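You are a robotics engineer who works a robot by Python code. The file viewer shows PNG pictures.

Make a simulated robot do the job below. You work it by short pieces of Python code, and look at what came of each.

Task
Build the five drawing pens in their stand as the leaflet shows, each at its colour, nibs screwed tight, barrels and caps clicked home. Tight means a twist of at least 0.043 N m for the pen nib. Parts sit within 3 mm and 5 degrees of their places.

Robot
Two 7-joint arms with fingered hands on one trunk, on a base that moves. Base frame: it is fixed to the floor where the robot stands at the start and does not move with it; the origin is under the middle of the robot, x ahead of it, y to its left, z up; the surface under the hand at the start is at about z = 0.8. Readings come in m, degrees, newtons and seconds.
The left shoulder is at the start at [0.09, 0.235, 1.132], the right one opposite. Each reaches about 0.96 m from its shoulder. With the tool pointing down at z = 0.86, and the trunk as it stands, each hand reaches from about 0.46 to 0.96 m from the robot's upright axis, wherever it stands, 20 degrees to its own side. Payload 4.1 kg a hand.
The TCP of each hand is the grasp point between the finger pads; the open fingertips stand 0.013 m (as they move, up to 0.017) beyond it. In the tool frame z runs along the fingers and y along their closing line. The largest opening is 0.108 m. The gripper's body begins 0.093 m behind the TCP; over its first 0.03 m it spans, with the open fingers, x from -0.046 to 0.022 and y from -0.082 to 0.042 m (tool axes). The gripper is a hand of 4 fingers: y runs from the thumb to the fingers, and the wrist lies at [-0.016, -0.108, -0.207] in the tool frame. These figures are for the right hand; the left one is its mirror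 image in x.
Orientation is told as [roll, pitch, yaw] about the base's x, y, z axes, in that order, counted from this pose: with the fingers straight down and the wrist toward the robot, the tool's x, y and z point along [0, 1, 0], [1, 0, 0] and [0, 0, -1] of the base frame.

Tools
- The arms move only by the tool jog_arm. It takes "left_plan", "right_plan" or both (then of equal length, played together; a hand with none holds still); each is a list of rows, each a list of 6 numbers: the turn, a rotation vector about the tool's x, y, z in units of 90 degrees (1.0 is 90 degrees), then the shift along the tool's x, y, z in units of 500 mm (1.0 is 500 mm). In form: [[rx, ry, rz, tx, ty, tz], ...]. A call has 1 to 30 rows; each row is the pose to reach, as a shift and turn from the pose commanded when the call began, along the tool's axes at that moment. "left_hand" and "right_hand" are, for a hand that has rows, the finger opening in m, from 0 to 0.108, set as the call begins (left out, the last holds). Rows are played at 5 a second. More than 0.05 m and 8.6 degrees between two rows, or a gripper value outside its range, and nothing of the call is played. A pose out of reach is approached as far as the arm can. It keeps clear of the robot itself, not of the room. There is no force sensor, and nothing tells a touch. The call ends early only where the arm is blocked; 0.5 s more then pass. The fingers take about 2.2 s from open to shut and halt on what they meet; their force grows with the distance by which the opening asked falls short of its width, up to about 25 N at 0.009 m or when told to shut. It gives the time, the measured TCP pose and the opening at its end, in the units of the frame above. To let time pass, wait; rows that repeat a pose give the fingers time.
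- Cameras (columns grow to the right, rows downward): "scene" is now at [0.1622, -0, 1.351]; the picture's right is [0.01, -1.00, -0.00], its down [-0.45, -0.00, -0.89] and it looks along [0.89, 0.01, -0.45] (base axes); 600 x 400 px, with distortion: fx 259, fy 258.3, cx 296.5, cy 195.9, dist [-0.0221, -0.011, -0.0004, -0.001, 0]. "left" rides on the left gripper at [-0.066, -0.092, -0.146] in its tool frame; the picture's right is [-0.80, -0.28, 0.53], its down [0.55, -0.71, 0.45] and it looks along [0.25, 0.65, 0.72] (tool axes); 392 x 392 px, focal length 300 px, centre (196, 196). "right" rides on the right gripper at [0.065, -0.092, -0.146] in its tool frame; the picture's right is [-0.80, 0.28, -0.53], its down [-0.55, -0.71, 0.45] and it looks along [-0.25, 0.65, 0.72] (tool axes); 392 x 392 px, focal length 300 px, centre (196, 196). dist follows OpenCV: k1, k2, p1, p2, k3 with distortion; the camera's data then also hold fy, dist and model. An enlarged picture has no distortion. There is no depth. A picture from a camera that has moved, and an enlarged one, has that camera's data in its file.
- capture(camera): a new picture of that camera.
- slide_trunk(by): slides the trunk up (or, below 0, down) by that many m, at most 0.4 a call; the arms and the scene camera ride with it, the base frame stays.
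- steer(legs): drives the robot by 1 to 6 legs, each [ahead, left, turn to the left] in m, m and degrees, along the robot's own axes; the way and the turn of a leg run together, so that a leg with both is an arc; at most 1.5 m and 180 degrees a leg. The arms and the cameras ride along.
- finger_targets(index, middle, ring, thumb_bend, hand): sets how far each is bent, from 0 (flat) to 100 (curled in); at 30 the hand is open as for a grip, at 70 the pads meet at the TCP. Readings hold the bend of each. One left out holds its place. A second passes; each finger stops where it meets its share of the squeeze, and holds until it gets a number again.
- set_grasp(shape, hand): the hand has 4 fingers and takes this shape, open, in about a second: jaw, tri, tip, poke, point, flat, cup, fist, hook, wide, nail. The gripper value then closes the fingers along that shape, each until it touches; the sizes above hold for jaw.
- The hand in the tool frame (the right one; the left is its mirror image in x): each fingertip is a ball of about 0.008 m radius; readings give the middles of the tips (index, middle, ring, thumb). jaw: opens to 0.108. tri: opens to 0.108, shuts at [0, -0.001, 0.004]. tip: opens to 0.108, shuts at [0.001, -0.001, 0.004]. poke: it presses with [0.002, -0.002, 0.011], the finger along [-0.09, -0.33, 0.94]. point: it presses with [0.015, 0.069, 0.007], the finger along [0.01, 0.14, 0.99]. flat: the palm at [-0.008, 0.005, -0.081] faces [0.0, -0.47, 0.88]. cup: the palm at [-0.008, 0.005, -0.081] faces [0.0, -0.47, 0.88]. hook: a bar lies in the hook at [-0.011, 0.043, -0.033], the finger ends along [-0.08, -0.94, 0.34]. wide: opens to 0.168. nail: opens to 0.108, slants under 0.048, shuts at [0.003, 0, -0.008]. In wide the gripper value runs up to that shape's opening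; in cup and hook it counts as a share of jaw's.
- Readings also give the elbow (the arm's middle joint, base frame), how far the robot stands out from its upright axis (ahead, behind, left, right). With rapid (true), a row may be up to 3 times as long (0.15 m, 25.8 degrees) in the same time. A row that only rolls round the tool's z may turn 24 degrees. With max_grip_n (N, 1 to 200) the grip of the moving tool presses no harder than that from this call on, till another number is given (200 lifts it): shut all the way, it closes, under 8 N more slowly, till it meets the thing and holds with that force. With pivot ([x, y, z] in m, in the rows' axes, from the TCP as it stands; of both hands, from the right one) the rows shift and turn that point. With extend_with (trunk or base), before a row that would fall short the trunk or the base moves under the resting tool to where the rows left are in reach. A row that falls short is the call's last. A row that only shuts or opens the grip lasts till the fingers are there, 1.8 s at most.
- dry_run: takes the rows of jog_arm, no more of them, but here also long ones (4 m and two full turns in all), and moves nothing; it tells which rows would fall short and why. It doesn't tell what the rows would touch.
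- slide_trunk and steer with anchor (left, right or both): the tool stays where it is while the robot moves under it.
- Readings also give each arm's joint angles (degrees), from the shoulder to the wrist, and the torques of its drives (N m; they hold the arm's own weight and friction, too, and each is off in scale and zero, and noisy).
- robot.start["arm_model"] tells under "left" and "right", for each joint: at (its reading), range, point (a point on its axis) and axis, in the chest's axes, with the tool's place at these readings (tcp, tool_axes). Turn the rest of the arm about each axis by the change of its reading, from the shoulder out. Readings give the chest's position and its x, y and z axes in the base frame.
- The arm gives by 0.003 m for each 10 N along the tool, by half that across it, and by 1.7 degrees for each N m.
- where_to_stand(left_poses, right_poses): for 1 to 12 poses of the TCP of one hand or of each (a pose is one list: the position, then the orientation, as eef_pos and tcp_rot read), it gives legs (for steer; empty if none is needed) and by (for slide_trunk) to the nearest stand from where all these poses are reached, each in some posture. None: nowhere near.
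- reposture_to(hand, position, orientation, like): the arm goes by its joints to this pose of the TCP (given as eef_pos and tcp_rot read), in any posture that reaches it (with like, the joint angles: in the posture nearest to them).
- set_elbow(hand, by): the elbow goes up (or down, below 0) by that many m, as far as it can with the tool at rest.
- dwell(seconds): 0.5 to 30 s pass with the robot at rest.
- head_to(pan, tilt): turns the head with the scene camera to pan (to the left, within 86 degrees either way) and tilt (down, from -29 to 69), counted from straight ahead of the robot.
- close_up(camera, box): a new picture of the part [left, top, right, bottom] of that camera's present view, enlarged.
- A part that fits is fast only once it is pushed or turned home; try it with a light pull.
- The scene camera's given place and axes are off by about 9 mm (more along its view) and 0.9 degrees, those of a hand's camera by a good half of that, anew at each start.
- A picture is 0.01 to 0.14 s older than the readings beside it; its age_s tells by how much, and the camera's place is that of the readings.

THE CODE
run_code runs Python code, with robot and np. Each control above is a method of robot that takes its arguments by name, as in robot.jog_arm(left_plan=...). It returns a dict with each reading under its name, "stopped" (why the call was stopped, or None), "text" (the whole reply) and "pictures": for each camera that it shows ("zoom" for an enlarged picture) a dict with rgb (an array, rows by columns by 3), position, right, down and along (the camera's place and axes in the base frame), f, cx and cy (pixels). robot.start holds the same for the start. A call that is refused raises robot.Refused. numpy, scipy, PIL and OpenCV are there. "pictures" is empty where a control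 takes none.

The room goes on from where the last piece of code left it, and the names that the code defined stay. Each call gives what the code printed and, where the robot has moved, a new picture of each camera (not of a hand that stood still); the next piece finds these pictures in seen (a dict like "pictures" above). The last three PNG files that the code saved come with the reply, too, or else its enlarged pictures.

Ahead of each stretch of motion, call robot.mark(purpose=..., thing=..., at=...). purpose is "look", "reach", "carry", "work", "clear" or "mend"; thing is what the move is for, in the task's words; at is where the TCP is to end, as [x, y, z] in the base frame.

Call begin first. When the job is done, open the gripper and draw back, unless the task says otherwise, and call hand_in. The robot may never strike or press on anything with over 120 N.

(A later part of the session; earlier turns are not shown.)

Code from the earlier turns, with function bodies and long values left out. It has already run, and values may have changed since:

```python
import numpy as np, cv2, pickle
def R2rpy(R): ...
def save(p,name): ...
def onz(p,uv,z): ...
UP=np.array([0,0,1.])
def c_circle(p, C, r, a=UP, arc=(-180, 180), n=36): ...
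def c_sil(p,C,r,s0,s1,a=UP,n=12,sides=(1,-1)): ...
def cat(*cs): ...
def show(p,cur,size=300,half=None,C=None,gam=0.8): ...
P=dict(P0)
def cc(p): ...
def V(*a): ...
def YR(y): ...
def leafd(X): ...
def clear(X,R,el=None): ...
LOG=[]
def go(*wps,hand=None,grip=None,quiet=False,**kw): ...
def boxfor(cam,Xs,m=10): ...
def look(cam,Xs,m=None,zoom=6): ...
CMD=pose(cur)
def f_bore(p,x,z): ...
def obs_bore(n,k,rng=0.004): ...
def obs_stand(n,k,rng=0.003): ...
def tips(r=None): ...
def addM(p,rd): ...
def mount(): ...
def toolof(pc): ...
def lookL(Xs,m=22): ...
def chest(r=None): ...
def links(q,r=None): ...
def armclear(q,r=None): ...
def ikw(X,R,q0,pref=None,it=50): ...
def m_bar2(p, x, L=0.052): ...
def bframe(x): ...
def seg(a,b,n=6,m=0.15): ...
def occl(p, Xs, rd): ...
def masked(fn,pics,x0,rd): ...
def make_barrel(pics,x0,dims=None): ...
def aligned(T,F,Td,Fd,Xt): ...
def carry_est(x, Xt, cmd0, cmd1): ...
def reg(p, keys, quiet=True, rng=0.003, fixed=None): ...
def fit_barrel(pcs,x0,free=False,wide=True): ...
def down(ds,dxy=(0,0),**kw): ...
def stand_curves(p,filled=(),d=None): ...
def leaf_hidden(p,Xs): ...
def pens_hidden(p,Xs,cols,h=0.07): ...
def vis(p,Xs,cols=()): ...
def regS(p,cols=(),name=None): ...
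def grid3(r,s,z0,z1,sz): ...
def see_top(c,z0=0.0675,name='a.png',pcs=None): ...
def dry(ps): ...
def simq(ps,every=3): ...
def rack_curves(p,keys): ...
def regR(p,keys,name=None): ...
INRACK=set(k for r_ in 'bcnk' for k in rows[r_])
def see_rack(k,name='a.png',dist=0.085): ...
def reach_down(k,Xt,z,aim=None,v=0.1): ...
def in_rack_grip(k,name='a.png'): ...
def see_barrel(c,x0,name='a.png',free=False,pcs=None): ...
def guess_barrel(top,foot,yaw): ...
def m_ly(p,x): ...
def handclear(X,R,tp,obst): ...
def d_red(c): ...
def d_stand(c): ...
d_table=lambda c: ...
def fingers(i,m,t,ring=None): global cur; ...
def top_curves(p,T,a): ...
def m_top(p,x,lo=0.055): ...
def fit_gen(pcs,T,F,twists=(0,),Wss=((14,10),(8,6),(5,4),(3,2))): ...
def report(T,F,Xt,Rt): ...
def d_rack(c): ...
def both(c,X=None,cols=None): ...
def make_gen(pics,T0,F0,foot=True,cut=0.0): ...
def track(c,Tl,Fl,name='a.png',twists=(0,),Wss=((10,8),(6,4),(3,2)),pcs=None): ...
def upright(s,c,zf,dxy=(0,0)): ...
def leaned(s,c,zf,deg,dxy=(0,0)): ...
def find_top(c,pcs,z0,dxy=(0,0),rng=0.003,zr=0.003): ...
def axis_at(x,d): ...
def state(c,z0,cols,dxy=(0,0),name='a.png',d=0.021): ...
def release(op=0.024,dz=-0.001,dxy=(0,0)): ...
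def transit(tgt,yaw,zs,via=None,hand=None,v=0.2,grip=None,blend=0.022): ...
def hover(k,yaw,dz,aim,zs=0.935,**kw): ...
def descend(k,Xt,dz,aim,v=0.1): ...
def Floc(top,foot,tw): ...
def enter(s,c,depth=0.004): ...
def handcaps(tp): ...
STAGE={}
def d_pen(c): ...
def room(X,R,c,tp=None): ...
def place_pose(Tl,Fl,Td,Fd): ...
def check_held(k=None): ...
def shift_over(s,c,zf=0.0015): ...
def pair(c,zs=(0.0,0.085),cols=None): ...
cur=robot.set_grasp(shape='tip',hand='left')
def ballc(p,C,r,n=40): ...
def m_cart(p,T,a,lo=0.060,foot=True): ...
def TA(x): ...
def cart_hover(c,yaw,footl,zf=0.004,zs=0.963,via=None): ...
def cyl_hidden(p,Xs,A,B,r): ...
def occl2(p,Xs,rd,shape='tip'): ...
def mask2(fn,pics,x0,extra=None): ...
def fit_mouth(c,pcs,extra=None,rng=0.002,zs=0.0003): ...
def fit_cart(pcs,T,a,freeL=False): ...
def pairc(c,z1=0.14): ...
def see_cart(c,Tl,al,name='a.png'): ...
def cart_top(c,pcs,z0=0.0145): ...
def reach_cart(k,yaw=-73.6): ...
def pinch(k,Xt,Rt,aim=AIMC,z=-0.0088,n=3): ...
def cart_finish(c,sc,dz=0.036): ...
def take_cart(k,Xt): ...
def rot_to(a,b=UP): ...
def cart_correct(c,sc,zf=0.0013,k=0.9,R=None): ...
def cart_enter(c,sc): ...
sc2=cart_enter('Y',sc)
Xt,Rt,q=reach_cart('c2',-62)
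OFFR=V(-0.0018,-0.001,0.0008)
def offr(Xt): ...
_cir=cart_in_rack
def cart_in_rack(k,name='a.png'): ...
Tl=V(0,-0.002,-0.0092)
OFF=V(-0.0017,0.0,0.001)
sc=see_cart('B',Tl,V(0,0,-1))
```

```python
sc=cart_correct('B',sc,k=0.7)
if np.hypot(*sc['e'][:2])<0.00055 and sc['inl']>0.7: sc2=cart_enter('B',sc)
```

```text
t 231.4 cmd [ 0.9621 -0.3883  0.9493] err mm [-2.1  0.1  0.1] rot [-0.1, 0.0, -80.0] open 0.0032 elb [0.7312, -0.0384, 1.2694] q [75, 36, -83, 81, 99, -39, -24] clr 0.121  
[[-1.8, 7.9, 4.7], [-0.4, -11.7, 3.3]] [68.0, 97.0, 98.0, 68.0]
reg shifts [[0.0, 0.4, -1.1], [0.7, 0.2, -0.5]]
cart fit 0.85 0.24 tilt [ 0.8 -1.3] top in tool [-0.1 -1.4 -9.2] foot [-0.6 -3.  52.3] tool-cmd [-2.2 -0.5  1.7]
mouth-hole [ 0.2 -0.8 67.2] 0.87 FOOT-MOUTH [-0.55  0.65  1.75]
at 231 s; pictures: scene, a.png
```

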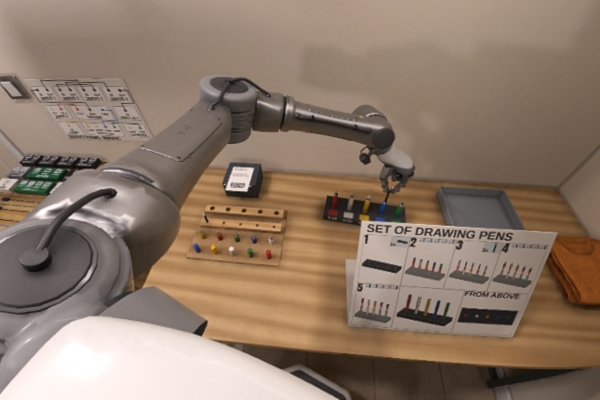

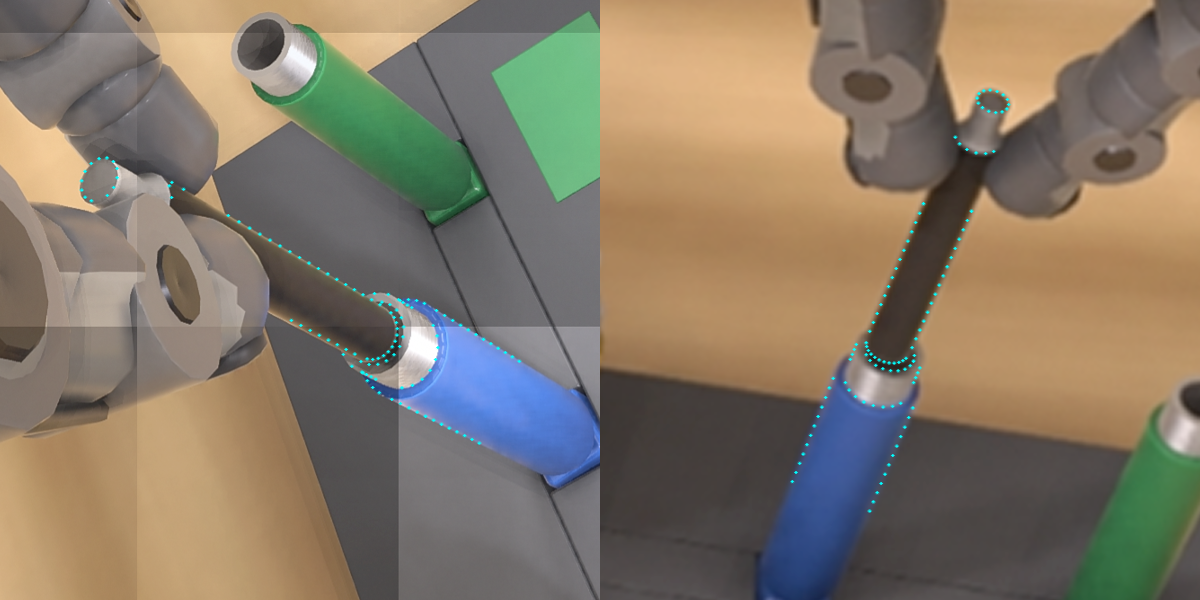

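```python
sc2=cart_enter('B',sc)
```

```text
t 232.9 cmd [ 0.9624 -0.3887  0.9429] err mm [-0.8  0.7  0.7] rot [-0.1, 0.0, -80.0] open 0.0032 elb [0.7332, -0.0394, 1.2623] q [74, 36, -83, 80, 99, -39, -25] clr 0.121  
reg shifts [[0.3, 0.3, -0.9], [0.7, 0.1, -0.6]]
cart fit 0.68 0.65 tilt [0.1 1.1] top in tool [ -0.6  -2.7 -10.6] foot [-0.9 -1.6 50.8] tool-cmd [-1.6  0.6  1.1]
mouth-hole [ 0.3 -0.7 67.2] 0.77 FOOT-MOUTH [ 0.25 -0.15 -3.68]
slid up in pinch mm 1.5
at 233 s; pictures: scene, left, a.png
```

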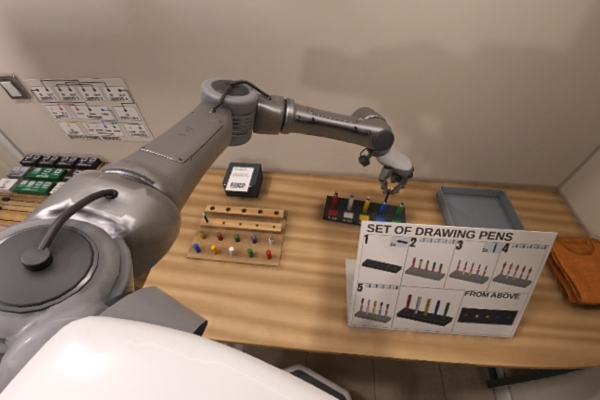

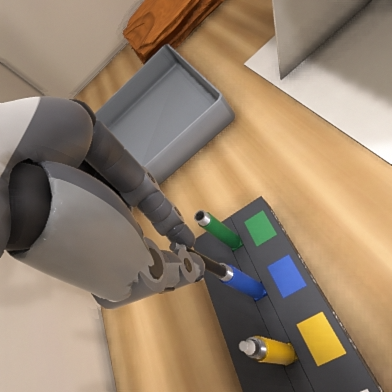

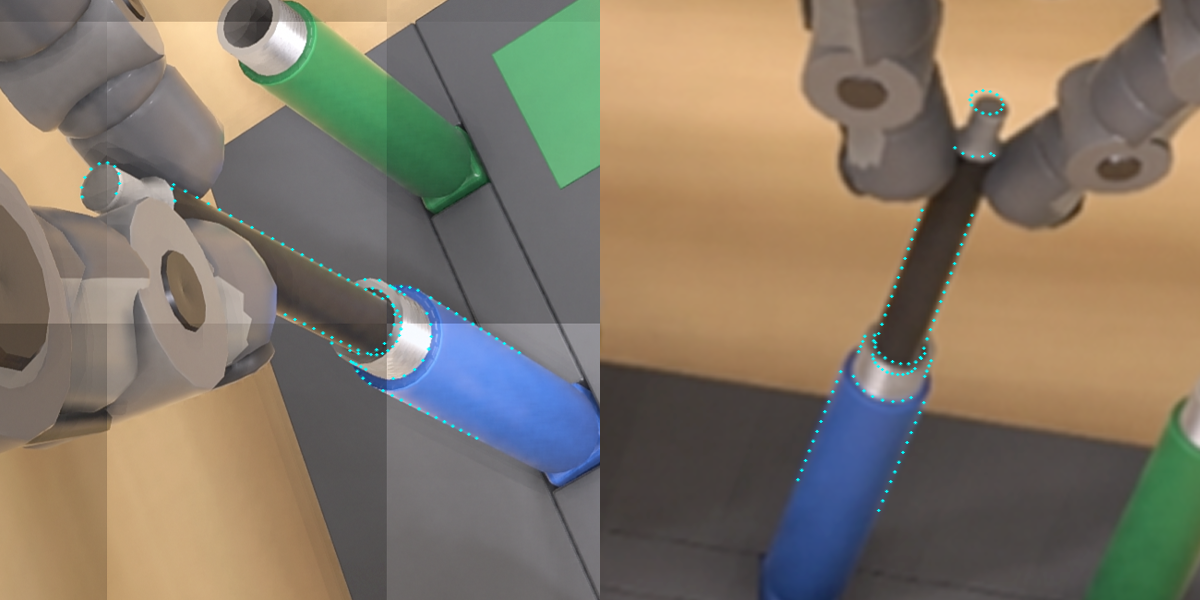

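```python
cart_finish('B',sc2,0.034)
Xt,Rt,q=reach_cart('c1',-55)
```

```text
t 234.0 cmd [ 0.9623 -0.3894  0.9089] err mm [-1.9  1.9  0.4] rot [-0.2, 0.0, -80.0] open 0.0032 elb [0.7276, -0.047, 1.2402] q [71, 34, -83, 76, 98, -38, -28] clr 0.118  
reg shifts [[-0.2, 0.9, -0.3], [0.8, 0.1, -0.7]]
B cartridge top - hole [ 0.2 -0.8 81.4] 0.82
t 241.0 cmd [0.7202 0.1373 0.8954] err mm [-2.1  0.7 -0.7] rot [0.0, -0.1, -55.2] open 0.0174 elb [0.448, 0.2454, 1.3627] q [36, 98, -76, 105, 142, -24, -77] clr 0.448  
regR 241 0.72 0.55 shift [-1.3  1.7 -0.3] turn [0.18 0.28 0.1 ]
c1 in tool [ 0.1 -1.4 23.8] tool-cmd [-1.8 -0.6 -0.2] rpy [  0.05  -0.35 -55.22] tips [[-0.9, 17.0, 4.8], [1.0, -18.3, 2.5]]
at 241 s; pictures: scene, left, b.png, a.png
```

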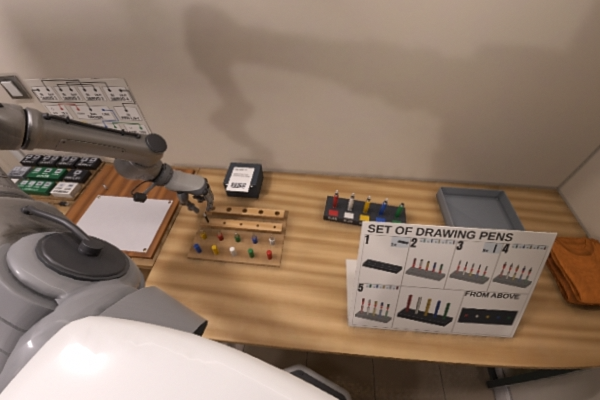

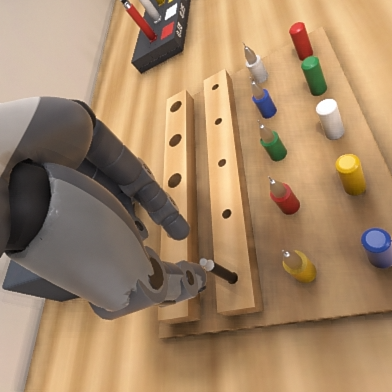

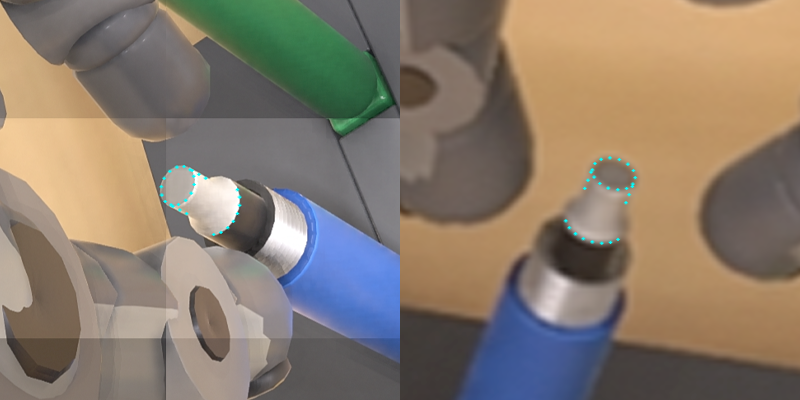

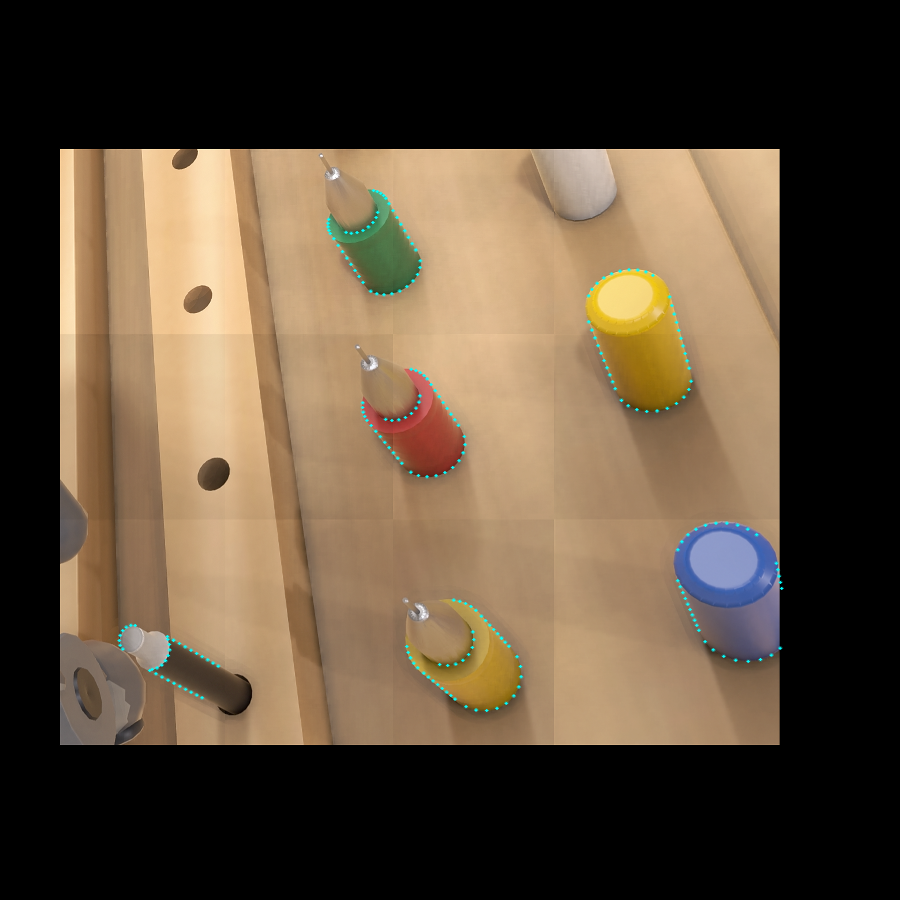

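```python
Tl=take_cart('c1',offr(Xt))
cart_hover('G',-75,V(-0.0002,-0.002,Tl[2]+0.0618),zf=0.0025,zs=0.975)
sc=see_cart('G',Tl,V(0,0,-1))
```

```text
t 242.2 cmd [0.7203 0.1382 0.8619] err mm [-2.1  0.7  1.1] rot [0.0, -0.1, -55.2] open 0.0174 elb [0.4561, 0.2475, 1.343] q [36, 94, -78, 102, 145, -23, -82] clr 0.453  
regR 247 0.72 0.69 shift [-0.5  1.3  0.2] turn [0.16 0.3  0.02]
c1 in tool [-0.3 -1.  -8.9] tool-cmd [-1.6 -1.1  0.6] rpy [  0.1   -0.35 -55.19] tips [[-0.9, 17.0, 4.8], [1.0, -18.3, 2.5]]
t 243.5 cmd [0.7202 0.1383 0.8619] err mm [-1.9  0.8  0.9] rot [0.1, -0.1, -55.2] open 0.0039 elb [0.4572, 0.2489, 1.3388] q [36, 94, -78, 102, 145, -23, -82] clr 0.453  
held? tips [[-1.1, 7.6, 4.3], [8.3, -2.6, -54.6], [0.2, -11.9, 3.5]] open 0.0039
regR 211 0.73 0.71 shift [-0.7  1.4  0.4] turn [0.39 0.09 0.07]
moved [-0.8 -2.5 -2. ] tilt [-1.68 -2.92] 0.92 top in tool [ -1.6  -3.6 -11.7]
top at known height [-0.1 -1.6 -8.6]
t 248.7 cmd [ 0.9705 -0.4394  0.9516] err mm [-0.2 -2.1 -0.9] rot [-0.1, -0.2, -74.8] open 0.0023 elb [0.7329, -0.0795, 1.2512] q [74, 30, -80, 76, 90, -40, -14] clr 0.107  
reg shifts [[0.2, 0.0, -1.6], [0.8, 0.2, -0.7]]
cart fit 0.91 0.26 tilt [ 0.4 -2.7] top in tool [-0.5 -1.6 -9.2] foot [-0.1 -4.7 52.2] tool-cmd [-0.  -2.3  1.1]
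mouth-hole [ 0.  -0.4 67.3] 0.85 FOOT-MOUTH [1.17 0.   3.39]
at 249 s; pictures: scene, left, c.png, a.png
```

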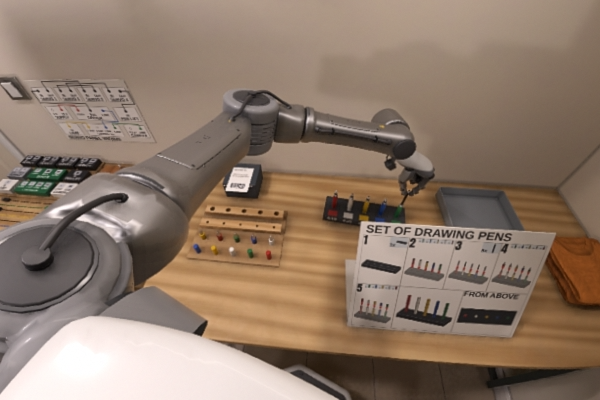

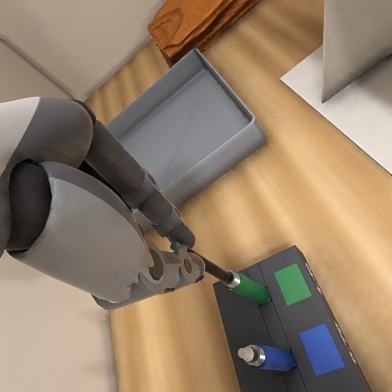

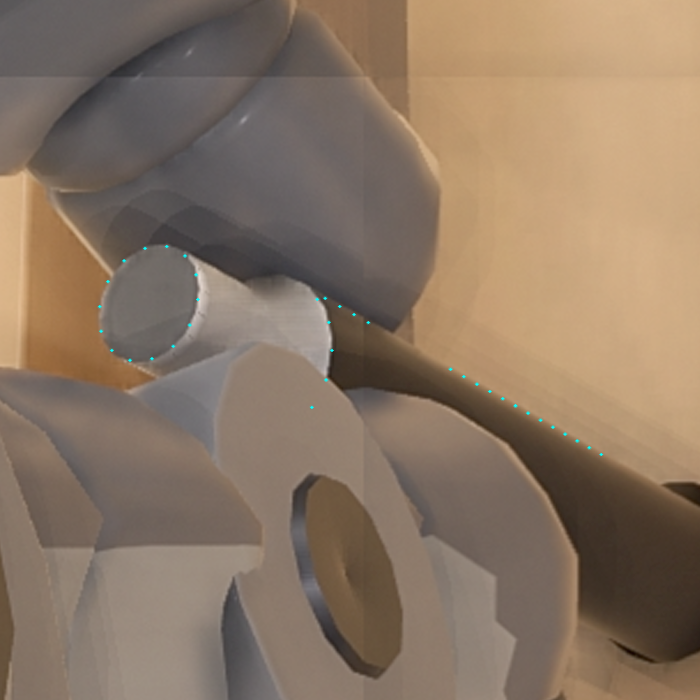

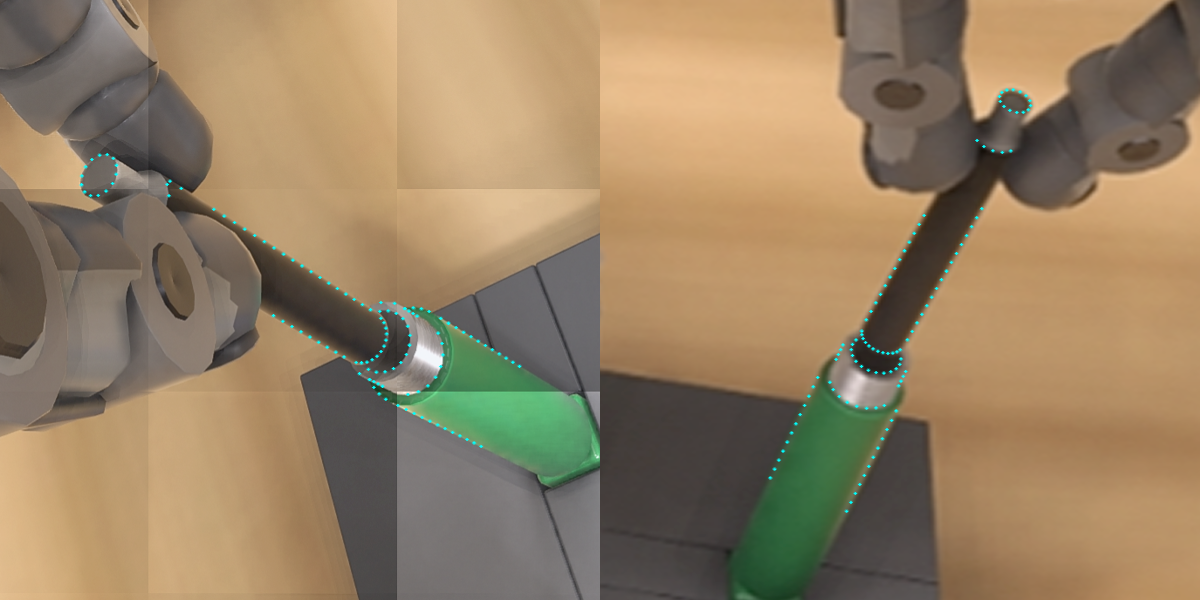

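```python
def antic(sc,k=0.6):
    s=dict(sc);d=k*(V(-0.0017,-0.0002,0.0012)-(sc['Xt']-CMD[0]));d[2]=0
    s['e']=sc['e']+d;return s
sc=cart_correct('G',antic(sc),k=0.9)
if np.hypot(*sc['e'][:2])<0.0007 and sc['inl']>0.7: sc2=cart_enter('G',sc)
```

```text
t 250.2 cmd [ 0.9703 -0.4406  0.9495] err mm [-1.3  1.4 -0.1] rot [-0.1, 0.0, -74.9] open 0.0023 elb [0.7352, -0.0765, 1.2494] q [74, 30, -80, 76, 90, -40, -14] clr 0.106  
[[-2.6, 7.5, 5.2], [0.2, -11.9, 3.5]] [67.0, 97.0, 98.0, 67.0]
reg shifts [[0.0, 1.2, -1.3], [0.8, 0.1, -0.7]]
cart fit 0.85 0.28 tilt [ 0.8 -3. ] top in tool [-0.4 -1.5 -9.1] foot [-0.3 -4.9 52.3] tool-cmd [-0.6  0.2  1.5]
mouth-hole [-0.  -0.5 67.2] 0.87 FOOT-MOUTH [0.26 1.67 1.69]
at 250 s; pictures: scene, a.png
```

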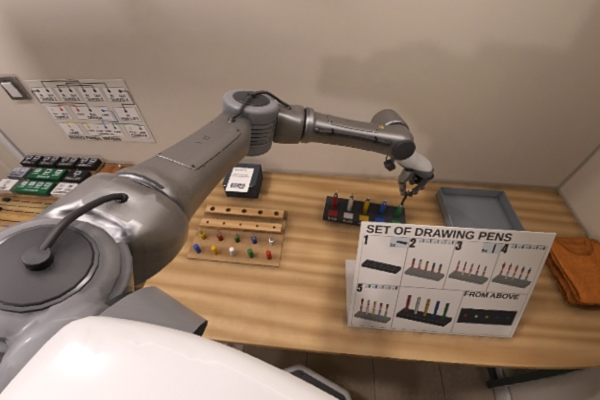

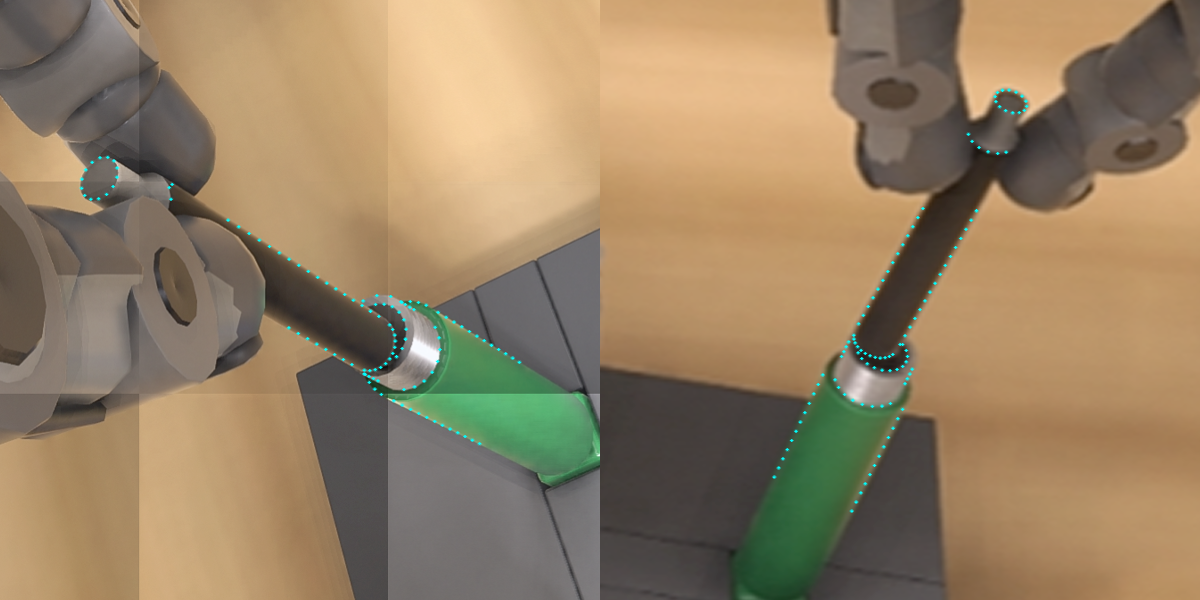

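```python
sc=cart_correct('G',sc,k=0.85)
if np.hypot(*sc['e'][:2])<0.0007 and sc['inl']>0.7: sc2=cart_enter('G',sc)
```

```text
t 251.3 cmd [ 0.9701 -0.442   0.9491] err mm [ 0.   0.1 -0.2] rot [-0.1, 0.0, -74.9] open 0.0025 elb [0.7343, -0.0793, 1.2498] q [74, 30, -80, 76, 90, -40, -14] clr 0.106  
[[-2.6, 7.5, 5.2], [0.2, -11.9, 3.5]] [68.0, 97.0, 99.0, 67.0]
reg shifts [[0.4, -0.2, -1.1], [0.7, 0.1, -0.7]]
cart fit 0.79 0.31 tilt [ 0.7 -2.6] top in tool [-0.4 -1.7 -9.1] foot [-0.3 -4.7 52.3] tool-cmd [-0.9  0.   1.4]
mouth-hole [-0.2 -0.3 67.6] 0.88 FOOT-MOUTH [-0.13 -0.24  0.83]
t 252.8 cmd [ 0.9702 -0.4418  0.9437] err mm [-0.9  0.  -1.7] rot [-0.1, 0.0, -74.9] open 0.0031 elb [0.7339, -0.0797, 1.2458] q [73, 29, -80, 75, 89, -40, -14] clr 0.104  
reg shifts [[0.2, -0.1, -1.6], [0.8, 0.1, -0.7]]
cart fit 0.76 0.38 tilt [-1.2 -1.9] top in tool [ -1.1  -2.6 -10.2] foot [ 0.9 -4.3 51.3] tool-cmd [-1.3  0.3  0.7]
mouth-hole [ 0.1 -0.5 67.1] 0.83 FOOT-MOUTH [ 0.49  0.22 -3.73]
slid up in pinch mm 1.1
at 253 s; pictures: scene, left, a.png
```

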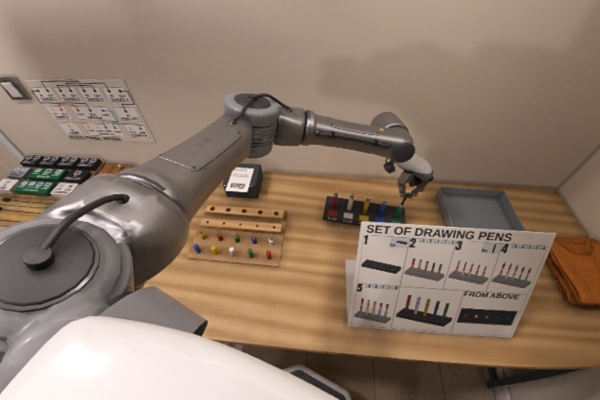

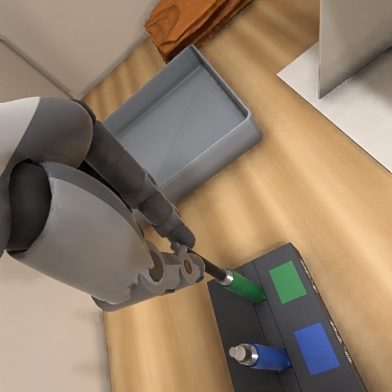

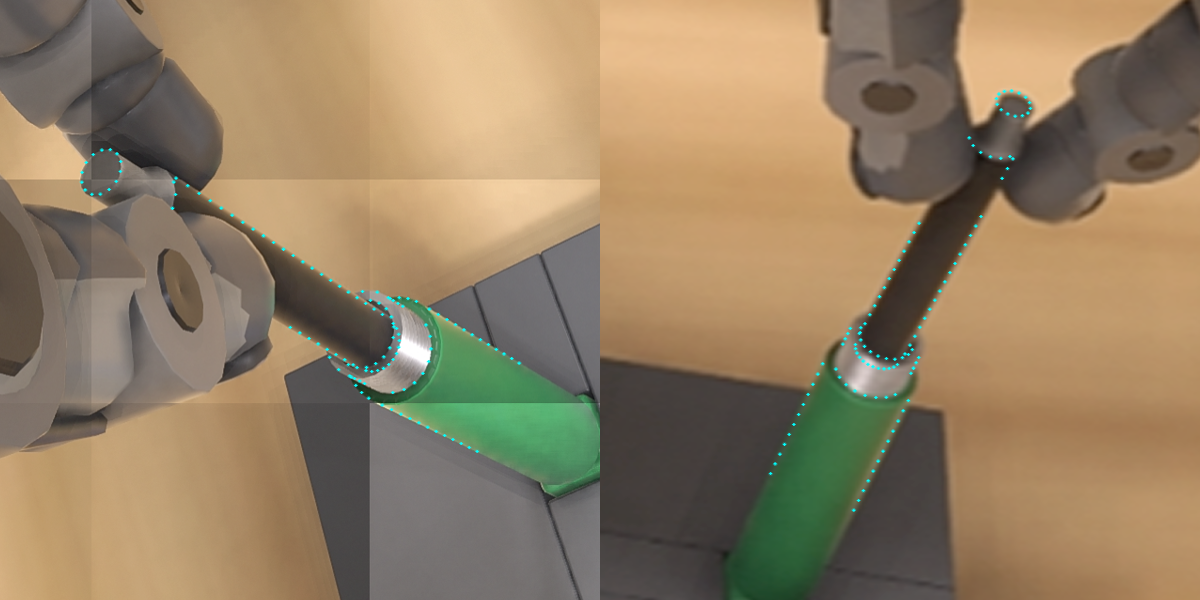

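```python
cart_finish('G',sc2,0.034)
import types,marshal
print(cur['text'])
```

```text
t 254.1 cmd [ 0.971  -0.4405  0.9097] err mm [-3.  -0.1  1.7] rot [-0.1, 0.0, -74.9] open 0.0027 elb [0.7291, -0.0875, 1.225] q [71, 27, -80, 72, 89, -38, -17] clr 0.101  
reg shifts [[-0.3, -0.5, -0.2], [0.8, 0.1, -0.7]]
G cartridge top - hole [-0.  -0.7 81.3] 0.91
t: 255.6
left_eef_pos: [0.9681, -0.4406, 0.9115]
left_tcp_rot: [-0.1, 0.0, -74.9]
left_opening: 0.0181
left_shape: tip
left_bend: [62.0, 93.0, 95.0, 64.0]
left_fingertips: [[-0.0006, 0.0175, 0.0044], [0.009, -0.0036, -0.052], [0.027, -0.0067, -0.06], [0.0014, -0.0192, 0.0039]]
left_joint angles: [70.6, 27.1, -80.5, 71.9, 88.9, -38.4, -16.7]
left_joint torques: [26.13, 7.18, 7.39, 0.71, -0.57, 0.77, 0.34]
left_elbow: [0.7291, -0.0875, 1.225]
right_eef_pos: [0.8101, -0.732, 1.2571]
right_tcp_rot: [0.1, 0.0, -4.9]
right_opening: 0.1079
right_shape: jaw
right_bend: [30.0, 30.0, 30.0, 30.0]
right_fingertips: [[0.0087, 0.0611, 0.0037], [-0.0103, 0.0625, 0.0036], [-0.0281, 0.0619, -0.0002], [-0.0069, -0.0613, 0.0021]]
right_joint angles: [53.2, 74.2, -18.8, 107.1, -108.5, 91.9, -143.6]
right_joint torques: [16.13, 13.58, 10.89, 0.28, 0.27, -0.84, 0.01]
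right_elbow: [0.481, -0.9425, 1.3167]
left joints allow a turn about the tool's z of: [30.0, 0.0]
trunk travel left (down, up): [-0.821, 0.119]
robot x, y, heading: [0.2537, -0.3486, -4.7]
stands out: [0.78, 0.289, 0.378, 0.653]
chest position: [0.2583, -0.3549, 1.3171]
chest axes: [[0.9964, -0.0851, -0.0046], [0.0851, 0.9964, 0.0014], [0.0044, -0.0018, 1.0]]
head pan, tilt: [27.0, 50.0]
at 256 s; pictures: scene, left, b.png
```

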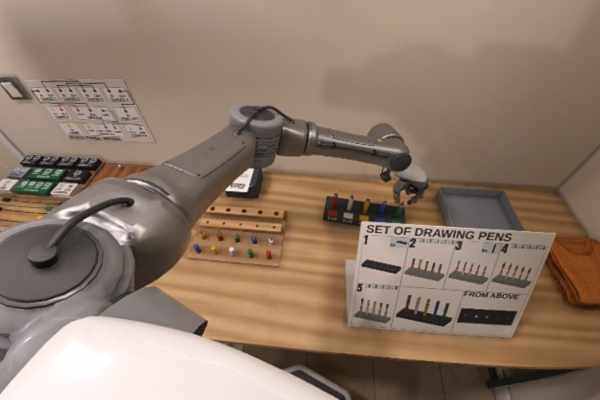

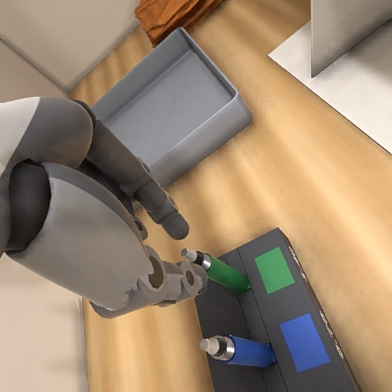

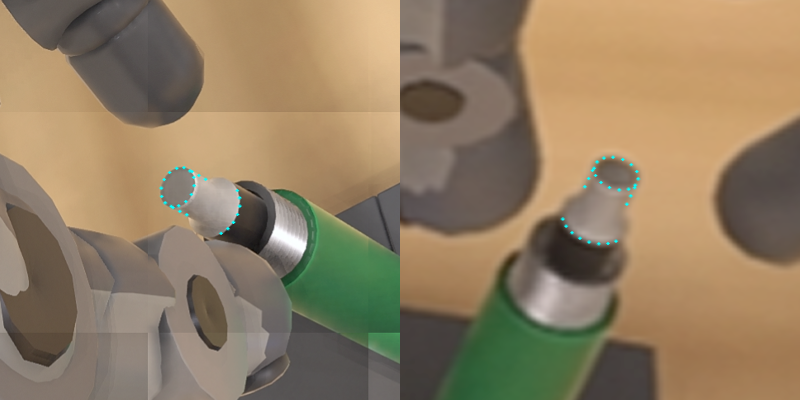

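```python
print([ (round(R2rpy(l[0][1])[2]),np.round(l[0][0],2).tolist(),l[3]['left joints allow a turn about the tool\'s z of']) for l in LOG[-40::4] if 'left joints allow a turn about the tool\'s z of' in l[3]])
q0=np.array(cur['left_joint angles'])
for c in 'RWYBG':
    X=P['h'+c]+V(0.0017,0,0.083);q,ok=ikw(X,YR(-75),q0,it=60);out={}
    for sg in (1,-1):
        qq=q.copy()
        for y in np.arange(-75,-75+sg*200,sg*5):
            qq,ok=ikw(X,YR(y),qq,it=25)
            if not ok: break
            out[int(y)]=(round(min(armclear(qq))*1000),round(min(clear(X,YR(y)).values())*1000),np.round(qq).astype(int).tolist())
    ys=sorted(out);print(c,ys[0],ys[-1],[(y,out[y][0],out[y][1]) for y in ys if y%15==0])
    print('   ',out[ys[0]][2],out[ys[0]+10][2],out.get(-30,[0]*3)[2],out.get(15,[0]*3)[2])
```

```text
[(-80, [0.94, -0.23, 0.95], [150.0, -10.0]), (-80, [0.94, -0.23, 0.91], [140.0, -10.0]), (-74, [0.77, -0.02, 0.86], [180.0, 0.0]), (-80, [0.94, -0.28, 0.91], [80.0, -10.0]), (-80, [0.95, -0.34, 0.95], [70.0, -10.0]), (-80, [0.95, -0.33, 0.94], [60.0, -10.0]), (-62, [0.74, 0.08, 0.86], [170.0, -10.0]), (-80, [0.96, -0.39, 0.94], [50.0, -10.0]), (-55, [0.72, 0.14, 0.86], [170.0, -20.0]), (-75, [0.97, -0.44, 0.95], [40.0, -150.0])]
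R -210 90 [(-210, 167, 181), (-195, 171, 188), (-180, 181, 194), (-165, 201, 198), (-150, 206, 201), (-135, 208, 202), (-120, 207, 201), (-105, 205, 199), (-90, 201, 194), (-75, 174, 177), (-60, 148, 148), (-45, 125, 120), (-30, 102, 97), (-15, 84, 84), (0, 60, 85), (15, 37, 65), (30, 19, 55), (45, 12, 57), (60, 19, 69), (75, 36, 86), (90, 58, 109)]
    [78, 19, -93, 46, 106, -103, -165] [77, 19, -90, 41, 109, -104, -160] [48, 51, -68, 103, 37, -50, 48] [50, 43, -72, 103, 24, -81, 95]
W -155 95 [(-150, 177, 192), (-135, 198, 192), (-120, 196, 190), (-105, 192, 186), (-90, 177, 173), (-75, 144, 143), (-60, 114, 115), (-45, 90, 90), (-30, 67, 75), (-15, 43, 73), (0, 19, 59), (15, 2, 47), (30, -3, 46), (45, 2, 51), (60, 13, 63), (75, 30, 80), (90, 52, 103)]
    [74, 15, -68, 26, 108, -100, -126] [71, 22, -67, 40, 111, -93, -112] [50, 44, -69, 99, 35, -53, 50] [54, 37, -74, 98, 25, -83, 97]
Y -140 115 [(-135, 159, 186), (-120, 183, 183), (-105, 183, 178), (-90, 153, 148), (-75, 123, 120), (-60, 88, 95), (-45, 61, 78), (-30, 36, 68), (-15, 14, 63), (0, 0, 49), (15, -8, 41), (30, -9, 40), (45, -4, 45), (60, 7, 57), (75, 24, 74), (90, 45, 97), (105, 72, 122)]
    [74, 10, -54, 21, 99, -95, -114] [69, 20, -59, 42, 106, -86, -96] [53, 38, -70, 94, 35, -55, 51] [57, 30, -76, 92, 26, -83, 98]
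B -125 95 [(-120, 142, 177), (-105, 162, 166), (-90, 141, 137), (-75, 115, 110), (-60, 77, 88), (-45, 48, 71), (-30, 25, 62), (-15, 7, 57), (0, -6, 43), (15, -14, 35), (30, -16, 34), (45, -10, 39), (60, 0, 51), (75, 17, 68), (90, 39, 90)]
    [73, 10, -54, 27, 101, -85, -97] [67, 18, -56, 46, 101, -76, -79] [55, 31, -70, 89, 34, -56, 52] [60, 23, -76, 84, 27, -83, 99]
G -110 75 [(-105, 124, 159), (-90, 135, 130), (-75, 108, 104), (-60, 71, 81), (-45, 42, 65), (-30, 19, 55), (-15, 1, 51), (0, -13, 37), (15, -20, 30), (30, -22, 29), (45, -17, 34), (60, -7, 45), (75, 10, 62)]
    [71, 10, -55, 34, 99, -74, -78] [68, 16, -60, 50, 98, -64, -61] [58, 24, -71, 81, 34, -56, 52] [63, 15, -77, 75, 28, -82, 98]
at 256 s; pictures: none, as the robot has not moved
```

```python
def tp_tri(op): return [[-0.009,0.008+op/2,0.004],[0.009,0.008+op/2,0.004],None,[0.0008,-0.009-op/2,0.003]]
old=dict(STAGE)
for st_ in 'cnk':
  for c in 'RWYBG': STAGE[c]=st_
  for zt in (0.081,0.084):
    for op in (0.012,0.024):
        o=[]
        for y in range(20,-181,-20):
            X=P['hY']+V(0,0,zt)-YR(y)@V(0,0.0008,0)-OFF
            r_=room(X,YR(y),'Y',tp_tri(op));o.append((y,round(r_['W']),round(r_['B'])))
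        print(st_,zt,op,o)
STAGE.update(old)
```

```text
c 0.081 0.012 [(20, 30, 35), (0, 35, 30), (-20, 32, 25), (-40, 24, 21), (-60, 19, 20), (-80, 19, 23), (-100, 21, 20), (-120, 27, 21), (-140, 35, 25), (-160, 35, 30), (-180, 30, 35)]
c 0.081 0.024 [(20, 31, 38), (0, 38, 31), (-20, 32, 24), (-40, 23, 18), (-60, 16, 16), (-80, 14, 18), (-100, 18, 16), (-120, 26, 18), (-140, 34, 24), (-160, 38, 31), (-180, 31, 38)]
c 0.084 0.012 [(20, 30, 35), (0, 35, 30), (-20, 33, 25), (-40, 26, 22), (-60, 21, 22), (-80, 21, 24), (-100, 23, 22), (-120, 28, 22), (-140, 35, 25), (-160, 35, 30), (-180, 30, 35)]
c 0.084 0.024 [(20, 31, 38), (0, 38, 31), (-20, 32, 24), (-40, 24, 19), (-60, 18, 17), (-80, 16, 20), (-100, 19, 17), (-120, 26, 19), (-140, 34, 24), (-160, 38, 31), (-180, 31, 38)]
n 0.081 0.012 [(20, 15, 31), (0, 19, 26), (-20, 21, 21), (-40, 17, 16), (-60, 11, 12), (-80, 9, 15), (-100, 13, 9), (-120, 20, 0), (-140, 30, 7), (-160, 31, 15), (-180, 26, 19)]
n 0.081 0.024 [(20, 15, 34), (0, 19, 27), (-20, 21, 20), (-40, 15, 14), (-60, 7, 9), (-80, 5, 12), (-100, 9, 9), (-120, 19, 0), (-140, 30, 7), (-160, 34, 15), (-180, 27, 19)]
n 0.084 0.012 [(20, 17, 31), (0, 21, 26), (-20, 23, 21), (-40, 18, 17), (-60, 11, 13), (-80, 10, 16), (-100, 13, 10), (-120, 21, 2), (-140, 30, 8), (-160, 31, 17), (-180, 26, 21)]
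n 0.084 0.024 [(20, 17, 34), (0, 21, 27), (-20, 23, 20), (-40, 16, 14), (-60, 7, 9), (-80, 6, 12), (-100, 10, 9), (-120, 19, 2), (-140, 30, 8), (-160, 34, 17), (-180, 27, 21)]
k 0.081 0.012 [(20, 8, 31), (0, 11, 26), (-20, 13, 19), (-40, 14, 10), (-60, 4, 6), (-80, 2, 9), (-100, 4, 2), (-120, 13, -8), (-140, 26, 0), (-160, 31, 8), (-180, 26, 11)]
k 0.081 0.024 [(20, 8, 34), (0, 11, 27), (-20, 13, 19), (-40, 12, 9), (-60, 3, 3), (-80, -2, 6), (-100, 3, 2), (-120, 13, -8), (-140, 26, 0), (-160, 34, 8), (-180, 27, 11)]
k 0.084 0.012 [(20, 9, 31), (0, 12, 26), (-20, 14, 19), (-40, 14, 10), (-60, 6, 6), (-80, 2, 9), (-100, 6, 2), (-120, 15, -7), (-140, 26, 1), (-160, 31, 9), (-180, 26, 12)]
k 0.084 0.024 [(20, 9, 34), (0, 12, 27), (-20, 14, 19), (-40, 12, 9), (-60, 4, 3), (-80, -1, 6), (-100, 5, 2), (-120, 15, -7), (-140, 27, 1), (-160, 34, 9), (-180, 27, 12)]
at 256 s; pictures: none, as the robot has not moved
```

```python
sp=cc(dict(robot.capture(camera='scene')['pictures']['scene'],cam='scene'))
print('table back edge',[np.round(onz(sp,uv,0.804),3).tolist() for uv in ((290,172),(400,178),(500,183))])
robot.mark(purpose='clear',thing='cartridge',at=[0.965,-0.43,0.942])
X,R=CMD
go((X+V(0,0,0.022),R),(V(X[0]-0.006,X[1]+0.012,0.942),YR(-74)),v=0.12,blend=0.01)
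robot.mark(purpose='reach',thing='red nib',at=[float(v) for v in P['nR']-V(0,0,0.0025)])
cur=robot.set_grasp(shape='tri',hand='left');SHAPE='tri'
AIMN=(-0.0003,0.0008)
def hoverR(k,yaw,dz,aim,zs,hand,via=None):
    t=P[k]-YR(yaw)@V(aim[0],aim[1],0)-OFFR;t[2]=P[k][2]+dz
    return transit(t,yaw,zs,hand=hand,via=via,blend=0.035)
hoverR('nR',-62,0.036,AIMN,0.942,0.027)
Xt,Rt,q=see_rack('nR',dist=0.125)
```

```text
table back edge [[1.059, -0.013, 0.804], [1.185, -0.426, 0.804], [1.295, -0.78, 0.804]]
t 256.9 cmd [ 0.965  -0.4285  0.942 ] err mm [-1.8  0.   0.4] rot [-0.1, 0.0, -73.8] open 0.0182 elb [0.7351, -0.0635, 1.2486] q [74, 32, -82, 79, 88, -38, -10] clr 0.1  
t 262.8 cmd [0.6874 0.0718 0.8704] err mm [-1.2 -2.  -0.1] rot [0.0, -0.1, -62.0] open 0.0281 elb [0.4578, 0.2461, 1.3562] q [41, 96, -86, 116, 129, -16, -70] clr 0.386  
regR 323 0.77 0.65 shift [0.4 0.2 0.5] turn [0.24 0.37 0.12]
nR in tool [ 0.2  0.3 36.2] tool-cmd [-2.2 -1.5  0.2] rpy [  0.19  -0.47 -62.14] tips [[-8.7, 21.0, 4.2], [1.1, -22.4, 3.1]]
at 263 s; pictures: scene, left, a.png
```

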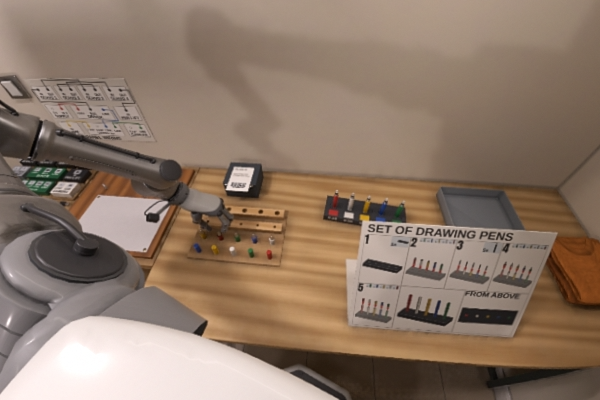

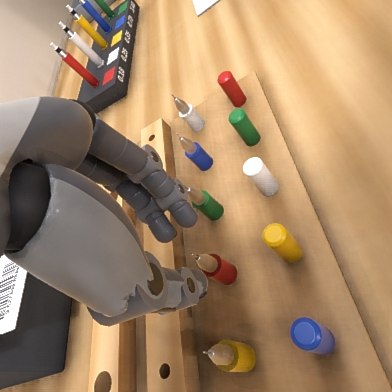

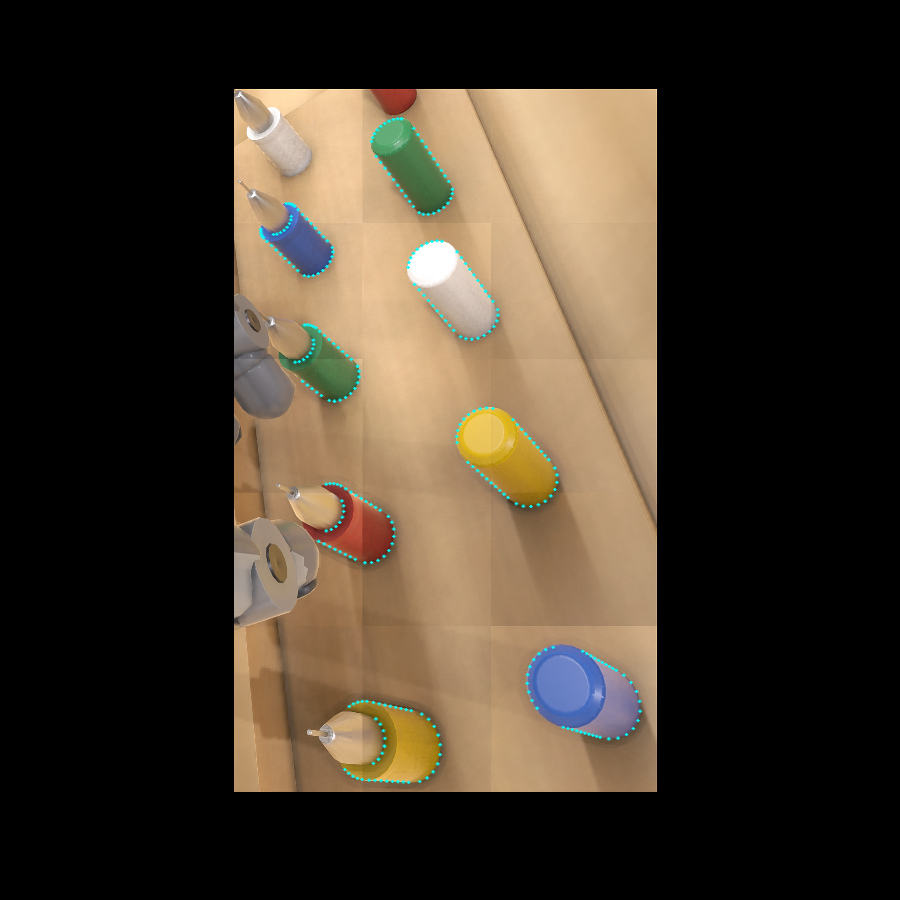

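```python
def m_nib2(p,T,a,top=True):
    # T: centre of the collar's top
    cs=[c_sil(p,T,0.008,-0.024,-0.001,a,n=12),c_circle(p,T-a*0.025,0.0079,a,arc=(-80,80),n=14),c_circle(p,T,0.0079,a,n=24),c_circle(p,T+a*0.0003,0.0052,a,arc=(-70,70),n=8)]
    return cat(*cs)
def take_nib(k,Xt,n=4,dz=-0.0025):
    descend(k,offr(Xt),dz,AIMN)
    Xt,Rt,q=see_rack(k,dist=0.125,name='c.png')
    pinch(k,Xt,Rt,aim=AIMN,z=dz,n=n)
    keys=[j for j in INRACK if j!=k and np.linalg.norm((P[j]-P[k])[:2])<0.125]
    p=lookL([P[j] for j in keys]+[P[j]-V(0,0,0.04) for j in keys]+[P[k]+V(0,0,0.04),P[k]-V(0,0,0.03)],30);q=regR(p,keys);Xt,Rt=toolof(q)
    save(show(q,m_nib2(q,P[k],UP),800,half=0.028),'a.png')
    print('nib in tool',np.round(Rt.T@(P[k]-Xt)*1000,1));return Rt.T@(P[k]-Xt)
Tl=take_nib('nR',Xt)
```

```text
t 264.0 cmd [0.6876 0.0719 0.8313] err mm [-1.7  0.1 -0.2] rot [-0.2, 0.0, -62.2] open 0.0281 elb [0.47, 0.2474, 1.3252] q [36, 91, -84, 112, 130, -15, -74] clr 0.394  
regR 318 0.71 0.78 shift [-0.7  0.8 -0.4] turn [0.23 0.41 0.05]
nR in tool [-0.7 -0.1 -2.9] tool-cmd [-1.2 -1.7  0.2] rpy [  0.08  -0.45 -62.21] tips [[-8.7, 21.0, 4.2], [1.1, -22.4, 3.1]]
t 265.5 cmd [0.687  0.0723 0.8316] err mm [-1.9  0.9  0.1] rot [-0.1, -0.1, -62.0] open 0.01 elb [0.4697, 0.2454, 1.3242] q [36, 92, -83, 112, 130, -15, -74] clr 0.395  
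held? tips [[-10.1, 11.9, 3.5], [9.2, 10.4, 4.1], [0.4, -13.6, 4.0]] open 0.01
regR 275 0.69 0.77 shift [-0.2  1.3 -0. ] turn [0.19 0.48 0.16]
nib in tool [ 0.   1.1 -3. ]
at 266 s; pictures: scene, left, c.png, a.png
```

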